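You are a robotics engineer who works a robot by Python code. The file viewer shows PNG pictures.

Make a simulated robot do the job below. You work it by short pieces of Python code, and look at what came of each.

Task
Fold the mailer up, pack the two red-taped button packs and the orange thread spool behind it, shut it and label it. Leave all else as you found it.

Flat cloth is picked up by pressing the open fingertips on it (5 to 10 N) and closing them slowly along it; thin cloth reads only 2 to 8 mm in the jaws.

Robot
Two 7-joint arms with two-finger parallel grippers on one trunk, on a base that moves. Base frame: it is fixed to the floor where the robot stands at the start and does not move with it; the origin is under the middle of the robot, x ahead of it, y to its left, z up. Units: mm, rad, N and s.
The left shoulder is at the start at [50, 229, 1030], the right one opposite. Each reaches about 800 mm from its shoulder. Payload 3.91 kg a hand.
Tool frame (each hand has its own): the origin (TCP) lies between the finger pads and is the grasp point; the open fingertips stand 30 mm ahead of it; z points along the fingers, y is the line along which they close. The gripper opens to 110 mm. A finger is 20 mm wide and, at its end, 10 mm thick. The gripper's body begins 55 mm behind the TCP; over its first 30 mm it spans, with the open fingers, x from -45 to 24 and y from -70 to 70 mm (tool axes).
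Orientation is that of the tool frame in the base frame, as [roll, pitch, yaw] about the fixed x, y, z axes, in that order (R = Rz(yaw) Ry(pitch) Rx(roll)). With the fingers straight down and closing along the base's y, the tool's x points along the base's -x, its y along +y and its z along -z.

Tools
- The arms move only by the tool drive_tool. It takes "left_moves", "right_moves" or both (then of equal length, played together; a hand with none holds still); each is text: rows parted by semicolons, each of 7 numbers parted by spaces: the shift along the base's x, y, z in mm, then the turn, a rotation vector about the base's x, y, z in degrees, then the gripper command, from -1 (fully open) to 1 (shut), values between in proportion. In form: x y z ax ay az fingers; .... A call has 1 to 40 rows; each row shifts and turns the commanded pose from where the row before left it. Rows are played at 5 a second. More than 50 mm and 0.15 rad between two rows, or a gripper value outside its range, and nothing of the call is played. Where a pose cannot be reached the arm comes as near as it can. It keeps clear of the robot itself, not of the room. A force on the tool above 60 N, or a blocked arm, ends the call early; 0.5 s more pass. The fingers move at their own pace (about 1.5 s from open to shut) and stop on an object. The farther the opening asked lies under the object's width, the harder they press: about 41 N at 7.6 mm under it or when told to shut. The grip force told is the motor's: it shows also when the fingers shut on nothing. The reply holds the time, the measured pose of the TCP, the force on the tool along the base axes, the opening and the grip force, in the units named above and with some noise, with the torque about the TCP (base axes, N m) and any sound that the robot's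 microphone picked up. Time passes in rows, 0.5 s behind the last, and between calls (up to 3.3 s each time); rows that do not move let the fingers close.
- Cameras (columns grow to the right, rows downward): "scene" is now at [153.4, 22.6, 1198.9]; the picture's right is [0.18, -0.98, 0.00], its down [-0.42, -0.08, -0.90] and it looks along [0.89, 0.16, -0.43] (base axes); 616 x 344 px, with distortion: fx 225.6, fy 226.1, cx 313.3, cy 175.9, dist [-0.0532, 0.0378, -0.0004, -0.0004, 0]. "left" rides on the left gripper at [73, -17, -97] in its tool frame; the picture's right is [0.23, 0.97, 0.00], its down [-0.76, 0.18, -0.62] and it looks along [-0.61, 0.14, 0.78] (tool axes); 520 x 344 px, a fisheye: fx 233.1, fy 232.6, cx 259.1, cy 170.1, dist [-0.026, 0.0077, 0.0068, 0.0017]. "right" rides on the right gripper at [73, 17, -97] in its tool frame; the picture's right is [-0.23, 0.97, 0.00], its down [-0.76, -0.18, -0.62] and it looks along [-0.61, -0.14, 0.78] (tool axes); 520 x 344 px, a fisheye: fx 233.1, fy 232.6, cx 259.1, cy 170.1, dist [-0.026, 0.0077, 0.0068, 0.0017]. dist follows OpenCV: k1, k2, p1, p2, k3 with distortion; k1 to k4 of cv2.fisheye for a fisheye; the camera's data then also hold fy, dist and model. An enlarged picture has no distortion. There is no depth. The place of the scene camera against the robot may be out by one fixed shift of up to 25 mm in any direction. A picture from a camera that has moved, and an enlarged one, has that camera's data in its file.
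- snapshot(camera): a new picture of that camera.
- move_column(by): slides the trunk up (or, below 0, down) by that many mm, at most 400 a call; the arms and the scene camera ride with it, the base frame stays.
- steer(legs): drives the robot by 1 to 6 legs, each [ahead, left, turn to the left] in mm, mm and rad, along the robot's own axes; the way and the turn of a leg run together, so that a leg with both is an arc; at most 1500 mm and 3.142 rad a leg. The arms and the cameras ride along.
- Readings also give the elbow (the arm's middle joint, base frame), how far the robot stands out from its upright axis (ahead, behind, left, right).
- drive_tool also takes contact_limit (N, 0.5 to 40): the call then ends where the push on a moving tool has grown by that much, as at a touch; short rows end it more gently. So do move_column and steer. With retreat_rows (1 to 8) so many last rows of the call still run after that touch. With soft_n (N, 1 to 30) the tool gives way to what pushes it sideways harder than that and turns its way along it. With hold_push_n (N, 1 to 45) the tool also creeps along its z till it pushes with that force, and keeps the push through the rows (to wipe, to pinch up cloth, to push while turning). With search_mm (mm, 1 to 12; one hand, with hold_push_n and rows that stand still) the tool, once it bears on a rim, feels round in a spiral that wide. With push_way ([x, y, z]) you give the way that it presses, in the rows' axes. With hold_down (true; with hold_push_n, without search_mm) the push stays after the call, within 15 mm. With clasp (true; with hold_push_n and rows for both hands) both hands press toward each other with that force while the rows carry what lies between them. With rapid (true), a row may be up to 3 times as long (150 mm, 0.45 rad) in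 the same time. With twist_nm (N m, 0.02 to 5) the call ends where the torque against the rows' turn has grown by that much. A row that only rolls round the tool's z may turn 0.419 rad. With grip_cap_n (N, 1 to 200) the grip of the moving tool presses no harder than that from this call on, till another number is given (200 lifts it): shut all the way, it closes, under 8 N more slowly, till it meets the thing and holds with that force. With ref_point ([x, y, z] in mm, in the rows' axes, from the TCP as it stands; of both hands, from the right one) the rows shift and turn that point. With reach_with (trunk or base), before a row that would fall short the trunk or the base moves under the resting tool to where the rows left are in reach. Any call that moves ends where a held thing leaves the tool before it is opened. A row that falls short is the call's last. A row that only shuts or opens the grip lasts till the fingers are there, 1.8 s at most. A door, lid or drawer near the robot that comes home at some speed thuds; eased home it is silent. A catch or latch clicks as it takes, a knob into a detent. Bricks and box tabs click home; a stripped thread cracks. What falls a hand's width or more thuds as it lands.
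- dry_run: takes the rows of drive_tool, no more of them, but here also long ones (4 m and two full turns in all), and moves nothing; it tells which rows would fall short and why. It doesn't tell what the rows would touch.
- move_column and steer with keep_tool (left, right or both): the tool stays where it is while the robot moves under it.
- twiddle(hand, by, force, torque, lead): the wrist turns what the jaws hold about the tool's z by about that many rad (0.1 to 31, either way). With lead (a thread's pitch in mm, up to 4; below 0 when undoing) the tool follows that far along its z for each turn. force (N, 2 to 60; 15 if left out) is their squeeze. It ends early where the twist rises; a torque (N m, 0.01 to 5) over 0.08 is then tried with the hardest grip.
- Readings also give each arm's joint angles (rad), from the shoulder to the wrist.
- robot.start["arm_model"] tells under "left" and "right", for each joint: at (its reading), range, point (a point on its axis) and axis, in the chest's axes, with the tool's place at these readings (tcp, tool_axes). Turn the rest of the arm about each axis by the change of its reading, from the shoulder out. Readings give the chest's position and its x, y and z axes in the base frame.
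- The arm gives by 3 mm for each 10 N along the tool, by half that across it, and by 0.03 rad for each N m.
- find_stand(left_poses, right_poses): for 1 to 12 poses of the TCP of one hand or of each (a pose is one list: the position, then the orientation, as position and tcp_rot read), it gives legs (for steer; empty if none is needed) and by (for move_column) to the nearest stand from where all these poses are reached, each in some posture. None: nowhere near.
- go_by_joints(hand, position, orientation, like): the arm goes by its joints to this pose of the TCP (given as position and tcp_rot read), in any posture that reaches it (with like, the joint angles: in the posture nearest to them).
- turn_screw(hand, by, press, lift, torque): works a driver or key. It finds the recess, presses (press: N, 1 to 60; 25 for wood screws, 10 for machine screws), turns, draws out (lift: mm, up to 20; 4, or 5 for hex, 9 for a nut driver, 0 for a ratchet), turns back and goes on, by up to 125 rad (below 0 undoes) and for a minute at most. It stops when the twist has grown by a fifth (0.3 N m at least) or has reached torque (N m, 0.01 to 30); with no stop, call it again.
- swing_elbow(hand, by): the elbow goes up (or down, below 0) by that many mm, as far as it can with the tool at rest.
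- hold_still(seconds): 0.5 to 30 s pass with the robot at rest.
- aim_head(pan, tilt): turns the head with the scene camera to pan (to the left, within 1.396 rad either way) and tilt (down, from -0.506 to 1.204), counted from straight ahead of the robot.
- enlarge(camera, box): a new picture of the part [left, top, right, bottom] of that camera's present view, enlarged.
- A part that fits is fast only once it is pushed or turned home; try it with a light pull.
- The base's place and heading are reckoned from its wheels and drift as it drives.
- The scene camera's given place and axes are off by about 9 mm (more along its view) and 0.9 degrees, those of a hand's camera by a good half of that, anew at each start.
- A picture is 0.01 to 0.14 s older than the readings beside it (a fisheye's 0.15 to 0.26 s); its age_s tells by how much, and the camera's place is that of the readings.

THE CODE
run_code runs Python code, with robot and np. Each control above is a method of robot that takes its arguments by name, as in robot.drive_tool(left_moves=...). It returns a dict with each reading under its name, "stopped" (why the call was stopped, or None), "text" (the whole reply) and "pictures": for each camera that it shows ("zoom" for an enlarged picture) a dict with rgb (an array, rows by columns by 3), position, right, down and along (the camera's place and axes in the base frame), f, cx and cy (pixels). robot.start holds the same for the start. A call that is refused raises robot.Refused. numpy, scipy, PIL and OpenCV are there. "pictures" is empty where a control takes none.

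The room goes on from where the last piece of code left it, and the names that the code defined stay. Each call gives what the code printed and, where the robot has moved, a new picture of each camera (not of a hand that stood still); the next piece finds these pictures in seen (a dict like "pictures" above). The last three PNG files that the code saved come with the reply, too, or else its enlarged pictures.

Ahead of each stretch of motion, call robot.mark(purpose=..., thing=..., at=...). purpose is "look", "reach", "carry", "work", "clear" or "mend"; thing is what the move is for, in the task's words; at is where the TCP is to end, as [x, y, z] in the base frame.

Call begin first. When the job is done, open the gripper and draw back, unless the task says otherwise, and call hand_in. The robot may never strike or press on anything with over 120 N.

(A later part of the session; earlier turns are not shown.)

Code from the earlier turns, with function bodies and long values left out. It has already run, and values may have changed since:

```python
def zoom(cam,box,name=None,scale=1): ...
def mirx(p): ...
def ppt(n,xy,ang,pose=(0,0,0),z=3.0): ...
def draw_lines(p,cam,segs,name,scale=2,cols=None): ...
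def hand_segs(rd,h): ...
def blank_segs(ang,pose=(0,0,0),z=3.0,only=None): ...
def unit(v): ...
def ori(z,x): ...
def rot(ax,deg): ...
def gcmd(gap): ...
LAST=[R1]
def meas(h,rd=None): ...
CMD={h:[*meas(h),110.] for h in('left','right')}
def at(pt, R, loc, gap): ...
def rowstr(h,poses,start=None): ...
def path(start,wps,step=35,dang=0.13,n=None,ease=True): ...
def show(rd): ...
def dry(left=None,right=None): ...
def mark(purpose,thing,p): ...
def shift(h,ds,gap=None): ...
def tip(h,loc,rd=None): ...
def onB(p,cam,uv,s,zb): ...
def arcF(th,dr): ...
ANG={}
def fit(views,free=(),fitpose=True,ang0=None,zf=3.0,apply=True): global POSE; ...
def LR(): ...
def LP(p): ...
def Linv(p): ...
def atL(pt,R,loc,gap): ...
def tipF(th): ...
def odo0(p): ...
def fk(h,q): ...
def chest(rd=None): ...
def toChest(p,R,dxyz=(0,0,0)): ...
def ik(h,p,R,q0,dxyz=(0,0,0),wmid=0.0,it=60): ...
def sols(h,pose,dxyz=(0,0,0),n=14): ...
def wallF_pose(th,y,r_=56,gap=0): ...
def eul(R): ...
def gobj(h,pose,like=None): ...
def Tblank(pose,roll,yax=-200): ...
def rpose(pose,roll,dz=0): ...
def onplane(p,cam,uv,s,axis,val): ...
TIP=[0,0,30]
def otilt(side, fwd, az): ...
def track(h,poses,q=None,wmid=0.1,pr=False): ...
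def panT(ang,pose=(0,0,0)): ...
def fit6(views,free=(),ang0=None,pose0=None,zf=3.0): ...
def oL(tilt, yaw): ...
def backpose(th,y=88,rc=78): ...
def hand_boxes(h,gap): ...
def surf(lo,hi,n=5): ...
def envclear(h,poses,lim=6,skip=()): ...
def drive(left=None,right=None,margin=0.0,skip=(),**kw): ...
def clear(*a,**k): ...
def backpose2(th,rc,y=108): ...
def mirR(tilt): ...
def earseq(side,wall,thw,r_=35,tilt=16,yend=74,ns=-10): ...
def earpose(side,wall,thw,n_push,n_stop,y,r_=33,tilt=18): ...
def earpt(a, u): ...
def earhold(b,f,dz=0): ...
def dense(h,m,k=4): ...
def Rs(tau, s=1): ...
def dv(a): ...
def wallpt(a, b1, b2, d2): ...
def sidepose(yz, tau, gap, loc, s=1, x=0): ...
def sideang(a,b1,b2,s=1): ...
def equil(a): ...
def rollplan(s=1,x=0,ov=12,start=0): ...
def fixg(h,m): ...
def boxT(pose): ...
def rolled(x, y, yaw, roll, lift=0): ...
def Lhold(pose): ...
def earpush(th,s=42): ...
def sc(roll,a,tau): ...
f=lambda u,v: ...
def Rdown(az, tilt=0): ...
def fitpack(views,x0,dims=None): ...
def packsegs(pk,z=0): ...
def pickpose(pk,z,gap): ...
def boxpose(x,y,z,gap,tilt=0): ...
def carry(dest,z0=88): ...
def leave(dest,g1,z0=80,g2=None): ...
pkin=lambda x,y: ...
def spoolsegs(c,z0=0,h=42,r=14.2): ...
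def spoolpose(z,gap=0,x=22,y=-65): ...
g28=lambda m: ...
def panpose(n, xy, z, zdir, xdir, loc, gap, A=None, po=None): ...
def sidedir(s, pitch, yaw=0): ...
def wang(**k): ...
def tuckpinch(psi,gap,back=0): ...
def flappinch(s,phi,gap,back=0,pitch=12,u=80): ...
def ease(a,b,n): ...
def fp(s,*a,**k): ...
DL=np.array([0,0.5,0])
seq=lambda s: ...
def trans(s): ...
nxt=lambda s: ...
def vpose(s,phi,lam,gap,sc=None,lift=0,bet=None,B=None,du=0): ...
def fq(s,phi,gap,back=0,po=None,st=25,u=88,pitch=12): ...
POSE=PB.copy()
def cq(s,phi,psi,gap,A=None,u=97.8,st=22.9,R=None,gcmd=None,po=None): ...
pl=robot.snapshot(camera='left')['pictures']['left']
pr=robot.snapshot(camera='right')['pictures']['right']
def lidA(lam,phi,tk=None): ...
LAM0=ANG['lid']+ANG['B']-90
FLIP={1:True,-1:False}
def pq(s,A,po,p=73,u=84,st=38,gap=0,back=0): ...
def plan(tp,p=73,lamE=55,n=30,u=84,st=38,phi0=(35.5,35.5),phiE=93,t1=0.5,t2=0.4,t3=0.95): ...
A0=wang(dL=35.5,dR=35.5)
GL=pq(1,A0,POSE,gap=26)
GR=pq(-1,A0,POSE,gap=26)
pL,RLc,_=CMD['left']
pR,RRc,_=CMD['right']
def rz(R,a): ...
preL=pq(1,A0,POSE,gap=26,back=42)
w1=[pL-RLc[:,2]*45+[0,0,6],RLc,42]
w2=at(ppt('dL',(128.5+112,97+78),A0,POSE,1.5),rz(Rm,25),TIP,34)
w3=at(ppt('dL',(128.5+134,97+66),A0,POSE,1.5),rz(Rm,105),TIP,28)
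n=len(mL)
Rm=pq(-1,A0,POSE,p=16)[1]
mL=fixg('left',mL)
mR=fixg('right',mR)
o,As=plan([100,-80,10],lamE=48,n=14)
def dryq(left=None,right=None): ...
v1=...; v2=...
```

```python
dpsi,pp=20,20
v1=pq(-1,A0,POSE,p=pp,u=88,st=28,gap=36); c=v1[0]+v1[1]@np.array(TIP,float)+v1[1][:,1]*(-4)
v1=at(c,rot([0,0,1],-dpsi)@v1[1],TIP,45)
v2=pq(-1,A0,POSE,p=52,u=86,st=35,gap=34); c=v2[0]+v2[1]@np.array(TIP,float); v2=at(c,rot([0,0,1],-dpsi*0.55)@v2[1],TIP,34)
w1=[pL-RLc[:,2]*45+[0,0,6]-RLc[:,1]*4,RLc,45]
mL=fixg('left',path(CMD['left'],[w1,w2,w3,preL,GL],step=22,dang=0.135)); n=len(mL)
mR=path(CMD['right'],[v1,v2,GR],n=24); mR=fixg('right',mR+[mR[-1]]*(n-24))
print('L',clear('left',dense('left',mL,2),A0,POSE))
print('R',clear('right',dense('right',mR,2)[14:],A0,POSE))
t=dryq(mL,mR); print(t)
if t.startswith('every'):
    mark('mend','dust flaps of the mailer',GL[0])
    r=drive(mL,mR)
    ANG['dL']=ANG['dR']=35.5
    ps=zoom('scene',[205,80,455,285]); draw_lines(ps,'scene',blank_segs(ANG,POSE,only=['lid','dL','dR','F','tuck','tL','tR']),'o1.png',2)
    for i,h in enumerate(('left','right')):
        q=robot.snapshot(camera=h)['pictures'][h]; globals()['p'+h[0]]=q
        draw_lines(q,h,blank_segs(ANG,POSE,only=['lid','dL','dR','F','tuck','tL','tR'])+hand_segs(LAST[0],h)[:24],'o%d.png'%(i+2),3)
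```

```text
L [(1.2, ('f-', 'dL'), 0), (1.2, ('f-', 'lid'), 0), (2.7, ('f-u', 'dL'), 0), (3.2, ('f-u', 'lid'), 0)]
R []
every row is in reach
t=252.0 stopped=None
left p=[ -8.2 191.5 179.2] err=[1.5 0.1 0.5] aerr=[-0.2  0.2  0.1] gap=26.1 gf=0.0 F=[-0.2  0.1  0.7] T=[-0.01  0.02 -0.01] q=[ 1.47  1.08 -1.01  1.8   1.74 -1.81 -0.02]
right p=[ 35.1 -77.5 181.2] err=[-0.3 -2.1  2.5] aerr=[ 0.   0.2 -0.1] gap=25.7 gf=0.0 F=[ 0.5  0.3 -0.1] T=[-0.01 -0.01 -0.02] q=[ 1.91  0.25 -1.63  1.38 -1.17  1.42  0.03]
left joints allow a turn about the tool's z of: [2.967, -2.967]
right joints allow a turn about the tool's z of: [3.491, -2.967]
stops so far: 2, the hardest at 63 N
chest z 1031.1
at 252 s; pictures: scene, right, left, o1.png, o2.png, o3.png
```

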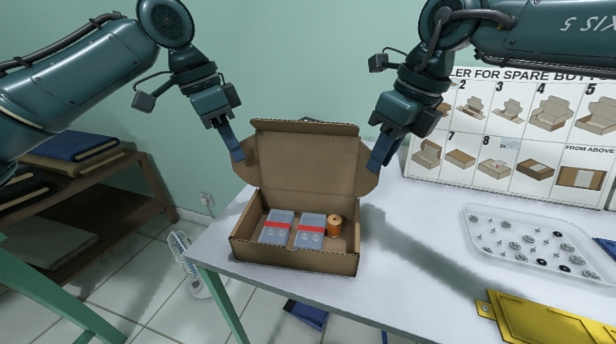

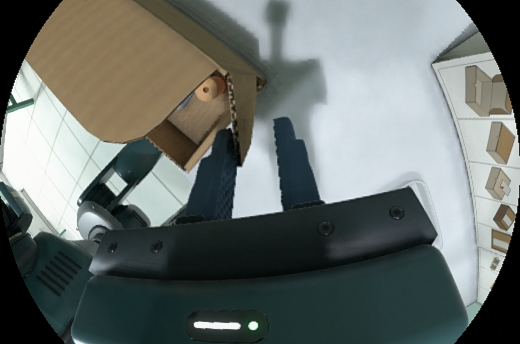

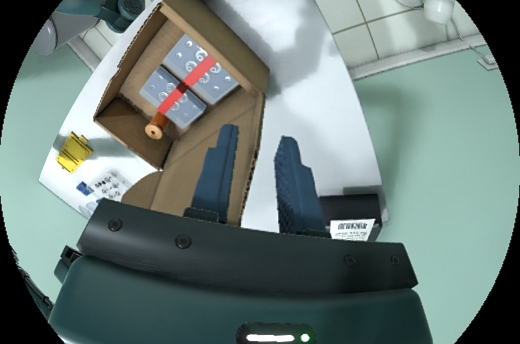

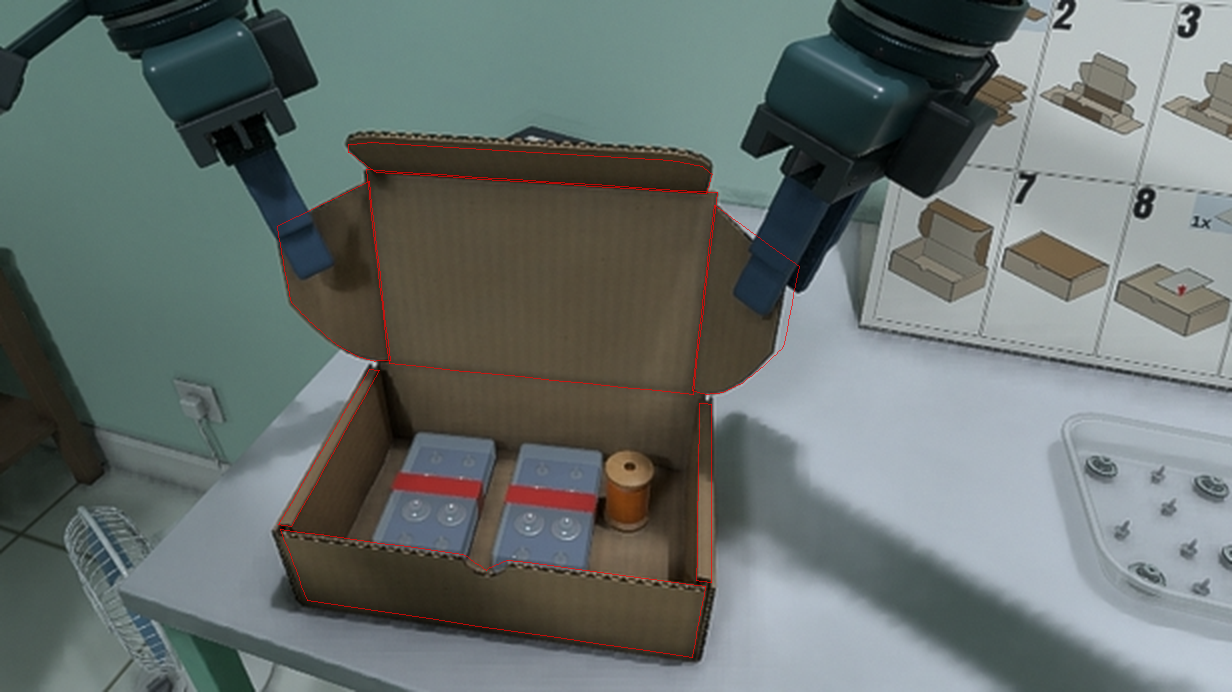

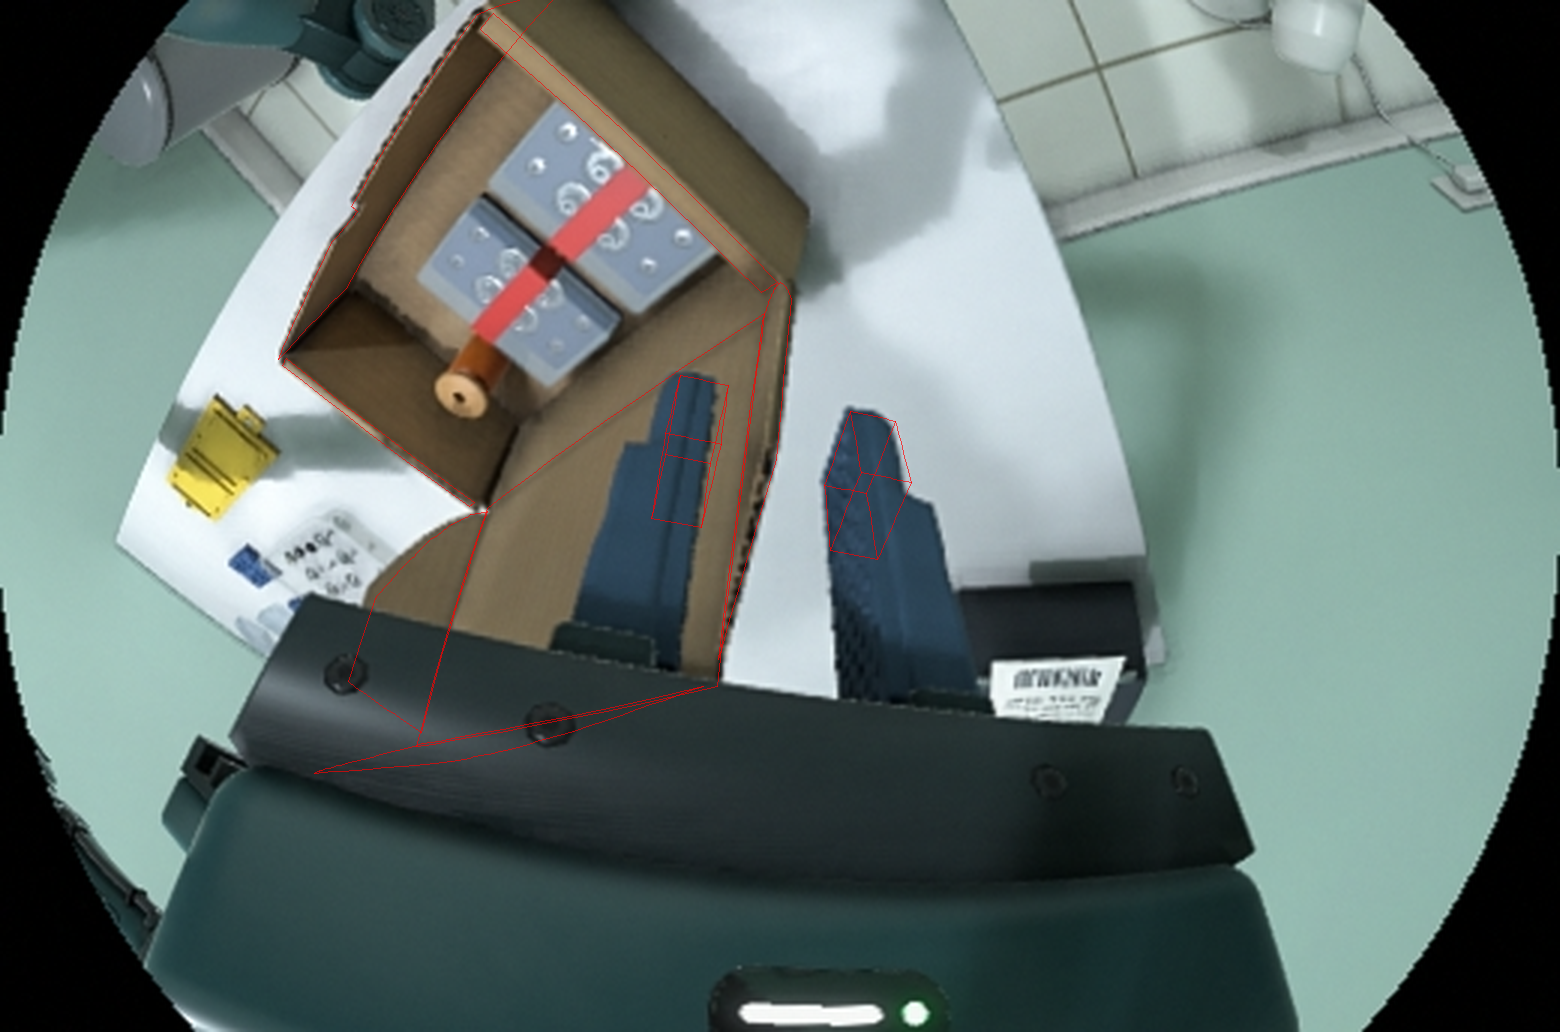

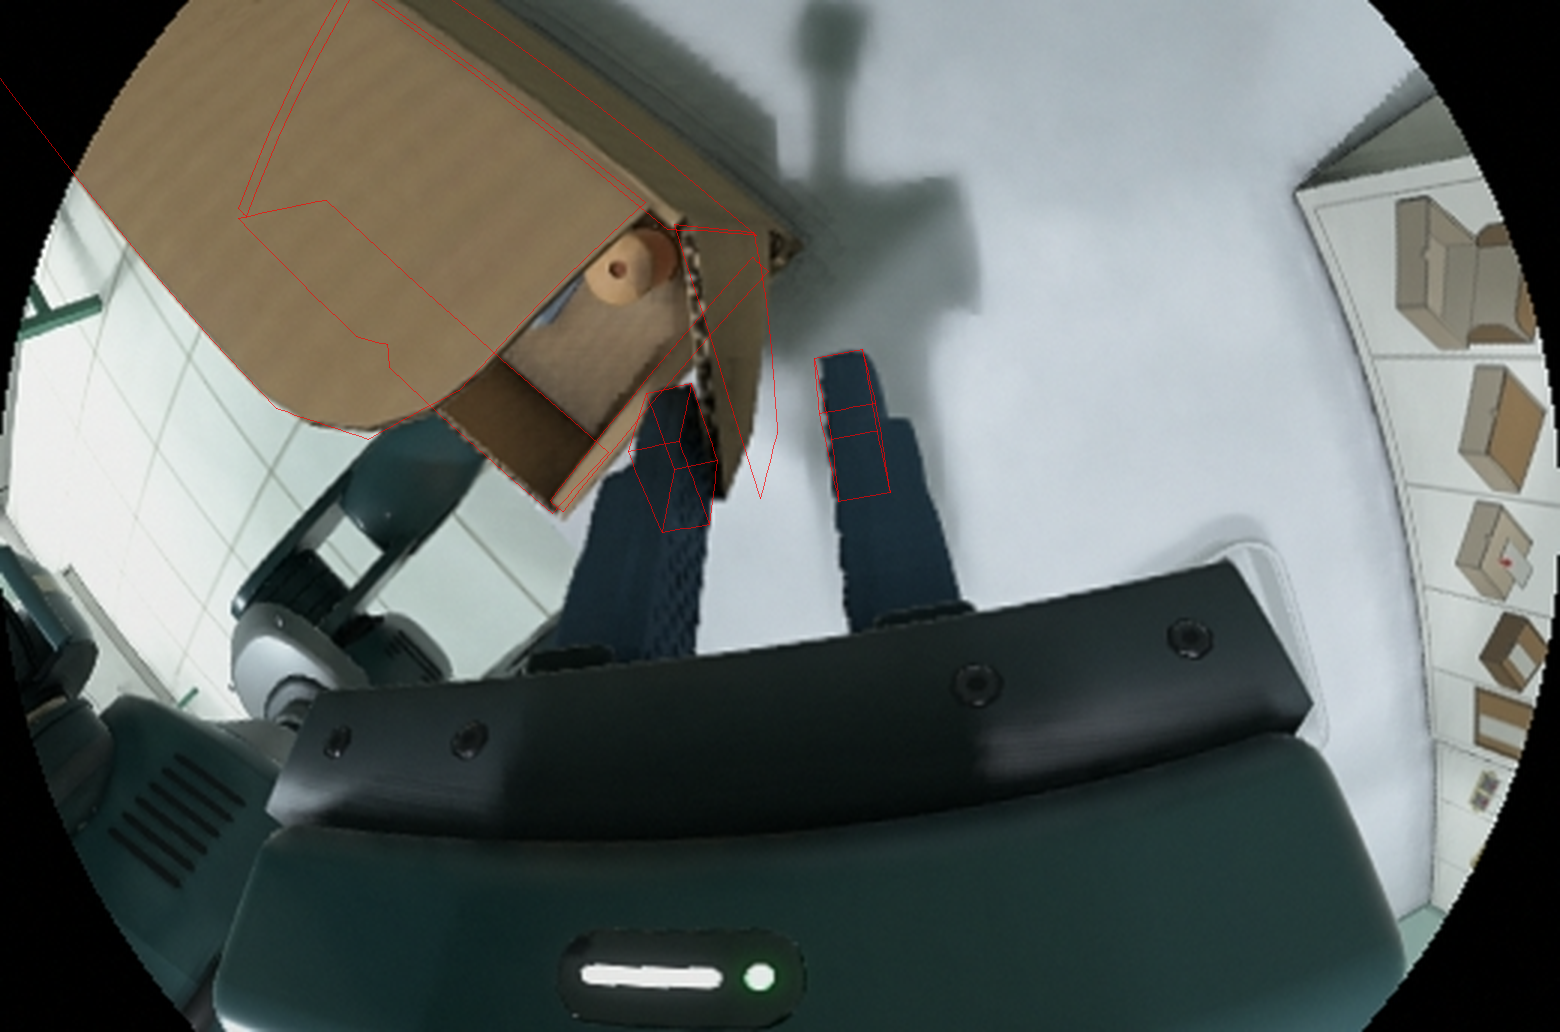

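```python
V=[(ps,'scene',2,{('F',-128.5,105,1.5):(275,529),('F',-128.5,-105,1.5):(700,584),('F',-66,105,0):(300,603),('F',-66,-105,0):(697,658),('F',-118,0,1.5):(483,573),
   ('lid',257,-97,3):(717,193),('lid',131,97,3):(385,362),('dL',185,150,1.5):(288,302),('dR',185,-150,1.5):(773,352)}),
   (pl,'left',3,{('dL',185,150,1.5):(776,458),('dL',232,150,1.5):(718,685),('F',-128.5,-105,1.5):(281,357),('lid',131,-97,3):(485,511)}),
   (pr,'right',3,{('dR',232,-150,1.5):(718,497),('dR',250,-97,1.5):(686,232),('lid',257,-97,1.5):(680,222),('F',-128.5,-108,1.5):(560,514)})]
ANG['dR']=45
a,po=fit(V,free=('dL','dR','lid'))
LAM0=ANG['lid']+ANG['B']-90
for s,h in((1,'left'),(-1,'right')):
    k='dL' if s>0 else 'dR'; R,t=panT(ANG,POSE)[k]
    print(h,(R.T@(tip(h,TIP)-t)).round(1), 'target shift',(pq(s,ANG,POSE)[0]-CMD[h][0]).round(1))
```

```text
pose [-41.63  49.04   7.27] {'dL': 52.3, 'dR': 51.2, 'lid': -7.5} res {"('F', -128.5, 105, 1.5)": 3.6, "('F', -128.5, -105, 1.5)": 3.8, "('F', -66, 105, 0)": 4.2, "('F', -66, -105, 0)": 7.7, "('F', -118, 0, 1.5)": 2.2, "('lid', 257, -97, 3)": 4.3, "('lid', 131, 97, 3)": 7.7, "('dL', 185, 150, 1.5)": 26.4, "('dR', 185, -150, 1.5)": 2.9, "('dL', 232, 150, 1.5)": 32.2, "('lid', 131, -97, 3)": 2.3, "('dR', 232, -150, 1.5)": 1.9, "('dR', 250, -97, 1.5)": 10.1, "('lid', 257, -97, 1.5)": 9.7, "('F', -128.5, -108, 1.5)": 5.9}
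left [209.1 145.4  -2.8] target shift [10.5 -9.9  3. ]
right [ 212.8 -138.2   -5.2] target shift [-2.1  6.7  2.9]
at 252 s; pictures: none, as the robot has not moved
```

```python
POSE=np.array([-42.64,48.38,9.6]); ANG.update(dL=35.5,dR=45,lid=-1.5)
V[1]=(pl,'left',3,{('dL',232,150,1.5):(776,458),('F',-128.5,-105,1.5):(281,357),('lid',131,-97,3):(485,511)})
a,po=fit(V,free=('dL','dR','lid'))
LAM0=ANG['lid']+ANG['B']-90
for s,h in((1,'left'),(-1,'right')):
    k='dL' if s>0 else 'dR'; R,t=panT(ANG,POSE)[k]
    print(h,(R.T@(tip(h,TIP)-t)).round(1), 'target shift',(pq(s,ANG,POSE)[0]-CMD[h][0]).round(1))
```

```text
pose [-41.96  49.52   9.7 ] {'dL': 37.3, 'dR': 45.5, 'lid': -0.9} res {"('F', -128.5, 105, 1.5)": 1.9, "('F', -128.5, -105, 1.5)": 1.3, "('F', -66, 105, 0)": 2.4, "('F', -66, -105, 0)": 3.6, "('F', -118, 0, 1.5)": 1.2, "('lid', 257, -97, 3)": 0.8, "('lid', 131, 97, 3)": 2.2, "('dL', 185, 150, 1.5)": 0.9, "('dR', 185, -150, 1.5)": 0.3, "('dL', 232, 150, 1.5)": 0.7, "('lid', 131, -97, 3)": 1.9, "('dR', 232, -150, 1.5)": 0.0, "('dR', 250, -97, 1.5)": 2.2, "('lid', 257, -97, 1.5)": 1.8, "('F', -128.5, -108, 1.5)": 2.2}
left [213.3 133.3  -0.5] target shift [-1.8 -0.  -0. ]
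right [ 215.  -137.4   -6.5] target shift [-7.2  5.2  0.4]
at 252 s; pictures: none, as the robot has not moved
```

```python
OFF={'left':np.array([-0.8,0,0]),'right':np.array([0,1.2,-1.5])}
def pqo(s,A,po,**k):
    P=pq(s,A,po,**k); P[0]=P[0]+OFF['left' if s>0 else 'right']; return P
m={}
for s,h in((1,'left'),(-1,'right')):
    g=pqo(s,ANG,POSE,gap=14)
    m[h]=path(CMD[h],[g],n=3); m[h][0][2]=22; m[h][1][2]=18
    m[h]+=[[g[0],g[1],0.0]]*2
mark('reach','dust flaps of the mailer',m['left'][-1][0])
r=drive(m['left'],m['right'])
def plan(tp,lamE=50,n=30,phiE=93,t1=0.5,t2=0.4,t3=0.95):
    out={'left':[],'right':[]}; As=[]
    for t in np.arange(1,n+1)/n:
        sm=lambda x:(lambda y:y*y*(3-2*y))(np.clip(x,0,1))
        f=sm(t/t1); ph=[ANG['dL']+(phiE-ANG['dL'])*f,ANG['dR']+(phiE-ANG['dR'])*f]
        po=POSE+(np.array(tp)-POSE)*sm(t/t3)
        lam=LAM0+(lamE-LAM0)*sm((t-t2)/(1-t2))
        A=lidA(lam,ph); As.append((A,po))
        for s,h in((1,'left'),(-1,'right')): out[h].append(pqo(s,A,po))
    return out,As
for tp in([100,-80,10],[100,-60,6],[110,-80,14]):
    o,As=plan(tp,lamE=56,n=36)
    print(tp,dryq(o['left'],o['right']))
print([round(a[0]['lid']+a[0]['B']-90) for a in As])
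```

```text
t=253.7 stopped=None
left p=[-10.9 191.6 179.7] err=[1.4 0.2 1. ] aerr=[ 0.1  0.1 -0. ] gap=1.6 gf=40.7 F=[-1.8  1.7 -1.3] T=[ 0.12 -0.08  0.03] q=[ 1.47  1.09 -1.01  1.83  1.73 -1.8   0.02]
right p=[ 27.9 -70.  179.6] err=[-0.2 -1.   1.9] aerr=[-0.2  0.1 -0.2] gap=1.7 gf=40.7 F=[ 0.2 -0.8 -0.2] T=[ 0.    0.05 -0.11] q=[ 1.95  0.24 -1.66  1.43 -1.2   1.39  0.26]
left_mean force: [-1.71, 0.91, 0.32]
right_mean force: [2.37, -0.67, 0.02]
left joints allow a turn about the tool's z of: [2.967, -2.967]
right joints allow a turn about the tool's z of: [3.316, -3.316]
stops so far: 2, the hardest at 63 N
chest z 1031.1
[100, -80, 10] right hand would fall short: row 35 (row 35: joint 3, 5 at its end (1 is at the shoulder); short by 4.0 mm and 0.017 rad; another posture of the arm reaches the last pose; with reach_with the robot looks for a place from which the rows are in reach)
[100, -60, 6] every row is in reach
[110, -80, 14] right hand would fall short: row 33, 34 (row 33: joint 5 at its end (1 is at the shoulder); short by 5.0 mm and 0.035 rad; another posture of the arm reaches the last pose; with reach_with the robot looks for a place from which the rows are in reach)
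[-6, -6, -6, -6, -6, -6, -6, -6, -6, -6, -6, -6, -6, -6, -5, -5, -3, -1, 2, 5, 8, 12, 16, 20, 24, 29, 33, 37, 41, 44, 48, 50, 53, 55, 56, 56]
at 254 s; pictures: scene, right, left
```

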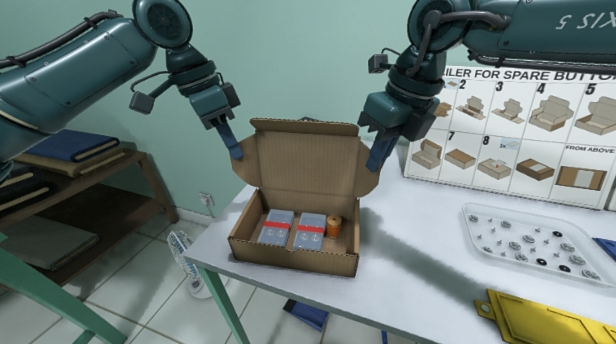

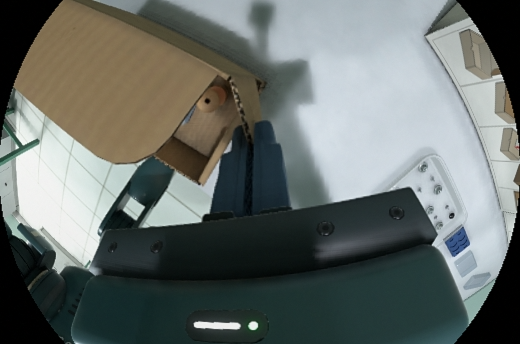

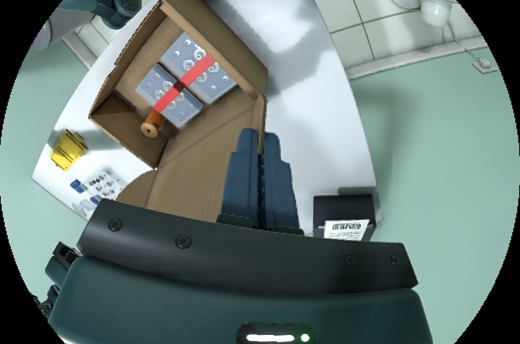

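```python
TP=np.array([100,-60,6.])
o,As=plan(TP,lamE=17,n=24,phiE=94,t1=0.62,t2=0.52,t3=1.0)
o2={h:[pqo(s,lidA(l,94),TP) for l in ease(17,55,12)] for s,h in((1,'left'),(-1,'right'))}
t=dryq(o['left']+o2['left'],o['right']+o2['right']); print(t)
if t.startswith('every'):
    mark('work','dust flaps and lid of the mailer',o['left'][-1][0])
    r=drive(o['left'],o['right'])
    ANG.update(As[-1][0]); POSE=TP.copy()
    ONLY=['lid','dL','dR','F','tuck','tL','tR']
    def look(box=[270,110,450,250],hands=('left','right'),only=ONLY):
        global ps,pl,pr
        ps=zoom('scene',box); draw_lines(ps,'scene',blank_segs(ANG,POSE,only=only),'o1.png',2)
        for h in hands:
            q=robot.snapshot(camera=h)['pictures'][h]; globals()['p'+h[0]]=q
            draw_lines(q,h,blank_segs(ANG,POSE,only=only),'o%d.png'%(2 if h=='left' else 3),3)
    look()
```

```text
every row is in reach
t=258.9 stopped=None
left p=[ 82.4  33.7 157.2] err=[ 0.4  0.8 -0.8] aerr=[ 0.   0.2 -0.2] gap=1.6 gf=40.7 F=[-0.3  0.5  0. ] T=[0.2  0.14 0.02] q=[ 1.7   0.61 -1.44  1.82  1.15 -1.6   1.34]
right p=[ 101.5 -153.   159.8] err=[-0.8 -0.2  3.3] aerr=[0.  0.1 0.2] gap=1.7 gf=41.2 F=[-0.3  0.4  0.5] T=[0.12 0.09 0.08] q=[ 2.1   0.36 -1.97  1.66 -1.66  1.12  1.3 ]
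left joints allow a turn about the tool's z of: [4.363, -1.92]
right joints allow a turn about the tool's z of: [1.745, -4.189]
stops so far: 2, the hardest at 63 N
chest z 1028.2
at 259 s; pictures: scene, right, left, o1.png, o2.png, o3.png
```

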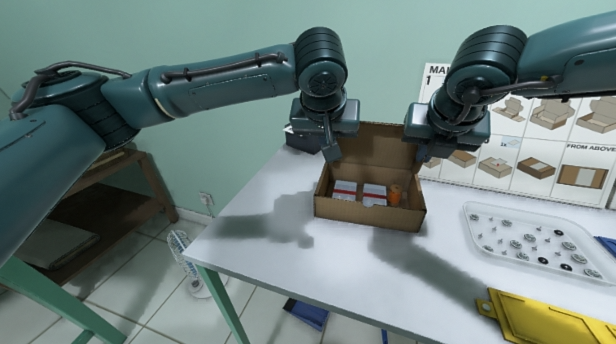

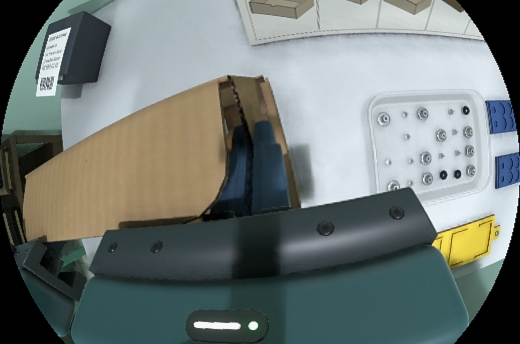

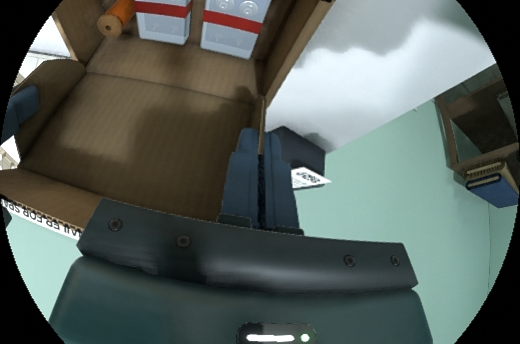

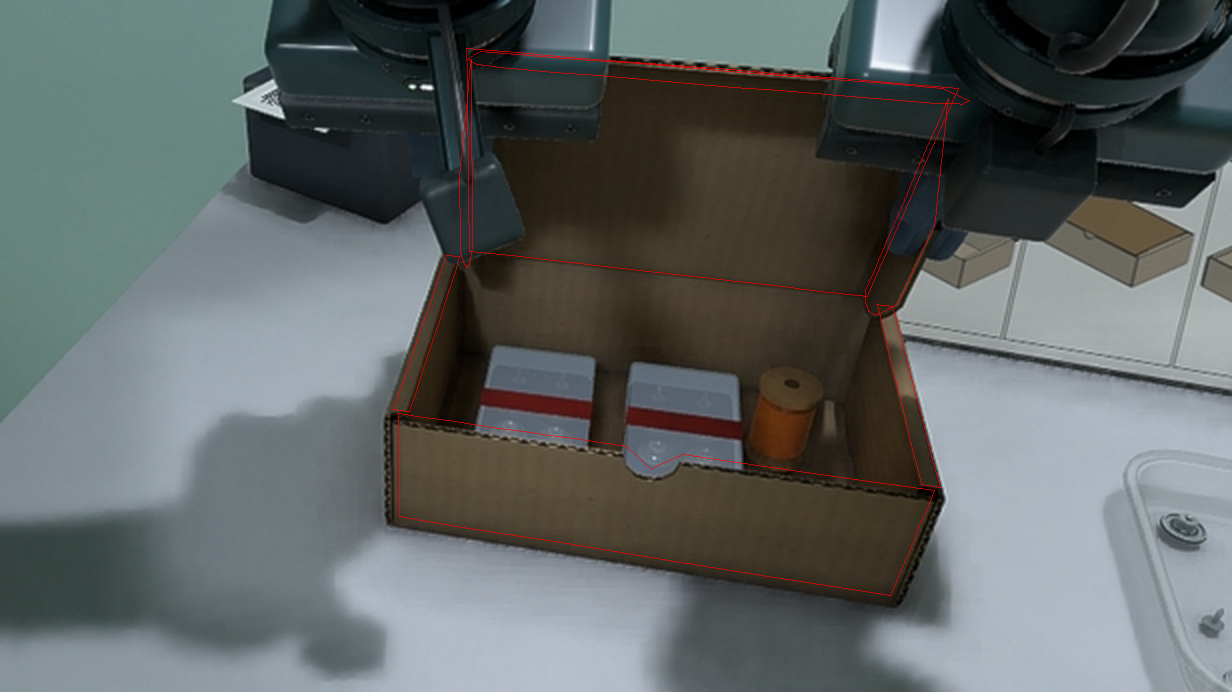

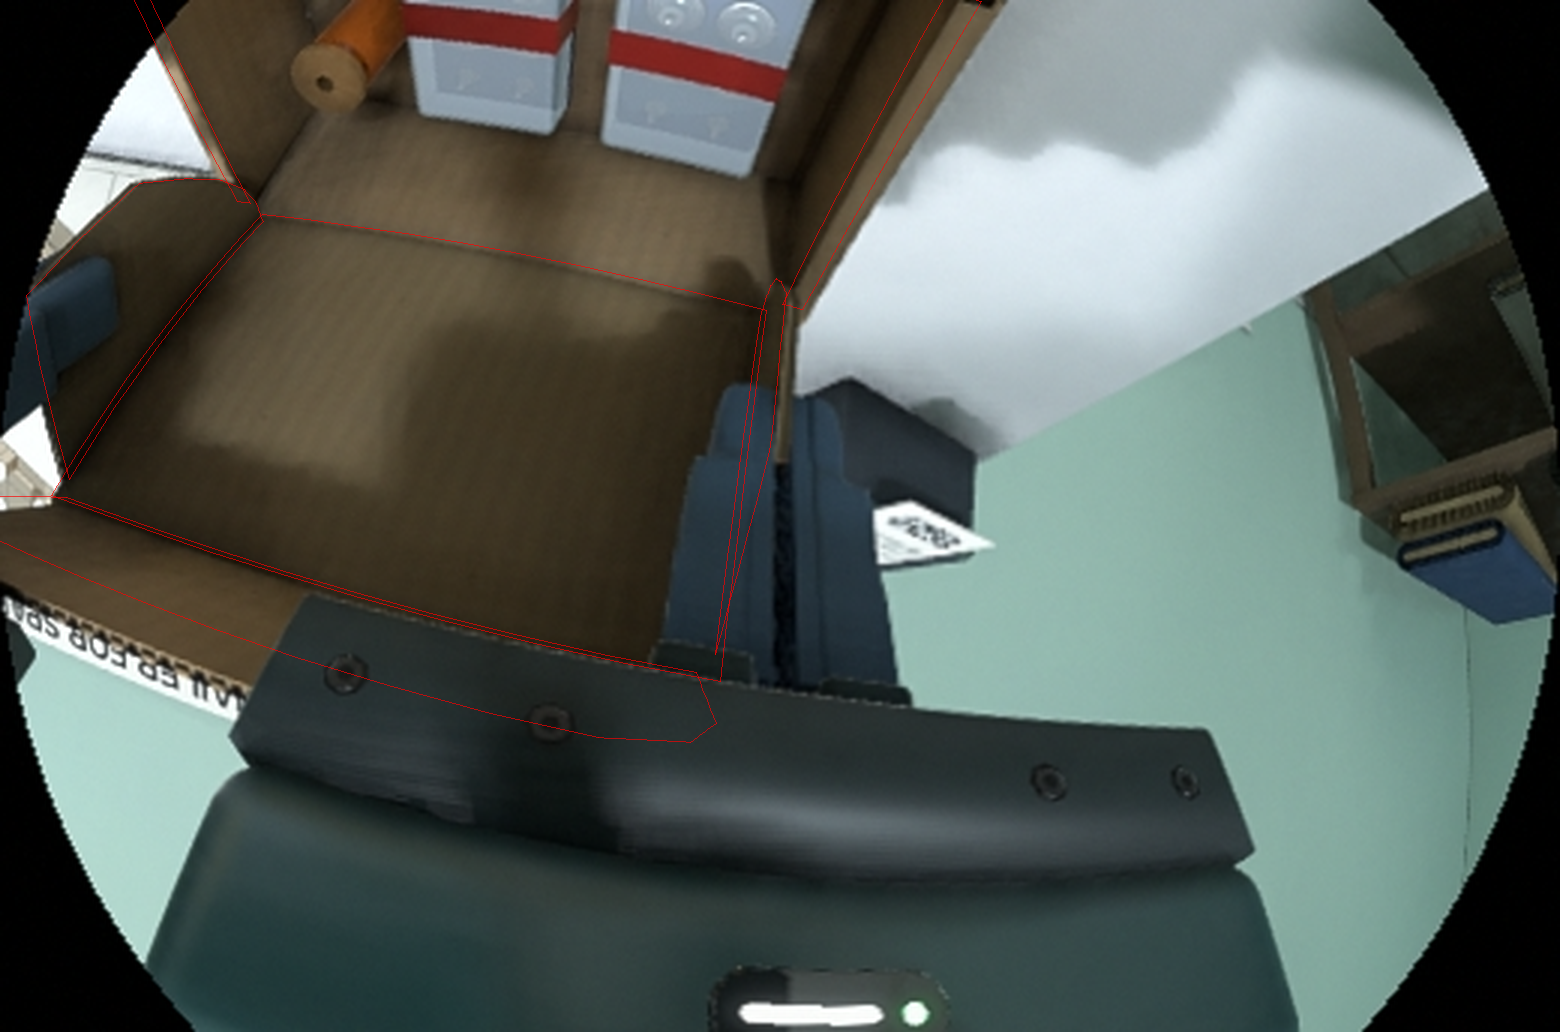

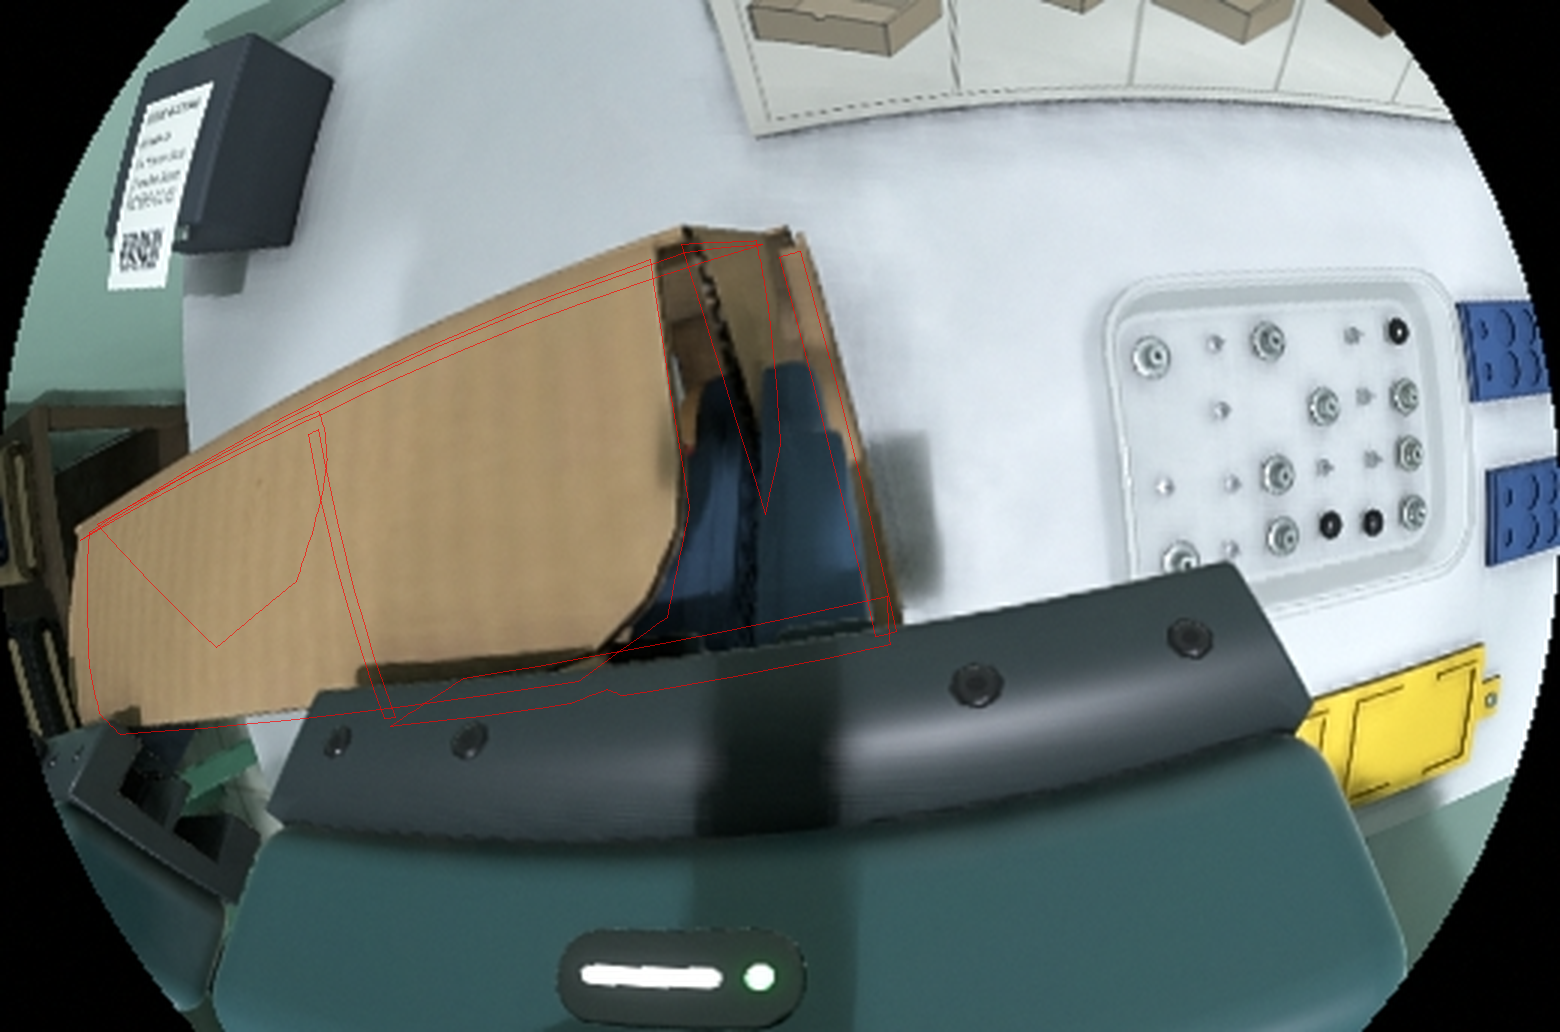

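```python
t=dryq(o2['left'],o2['right']); print(t)
if t.startswith('every'):
    mark('work','lid of the mailer',o2['left'][-1][0])
    r=drive(o2['left'],o2['right'],contact_limit=15)
    ANG.update(lidA(55,94))
    look()
```

```text
every row is in reach
t=262.8 stopped=None
left p=[39.9 27.4 90.6] err=[ 1.1 -1.   0.2] aerr=[ 0.   0.3 -0.1] gap=1.6 gf=40.8 F=[ 0.6  0.3 -0.2] T=[0.11 0.04 0.11] q=[ 1.5   0.65 -1.79  2.24  0.13 -1.68  1.84]
right p=[  58.9 -159.    91.5] err=[-0.3 -1.6  2.6] aerr=[0.  0.1 0.3] gap=1.7 gf=41.7 F=[-0.3 -1.1  0.3] T=[0.02 0.06 0.07] q=[ 1.94  0.35 -2.23  2.13 -2.84  1.39  2.23]
left joints allow a turn about the tool's z of: [5.585, -2.443]
right joints allow a turn about the tool's z of: [0.873, -5.585]
stops so far: 2, the hardest at 63 N
chest z 1027.5
at 263 s; pictures: scene, right, left, o1.png, o2.png, o3.png
```

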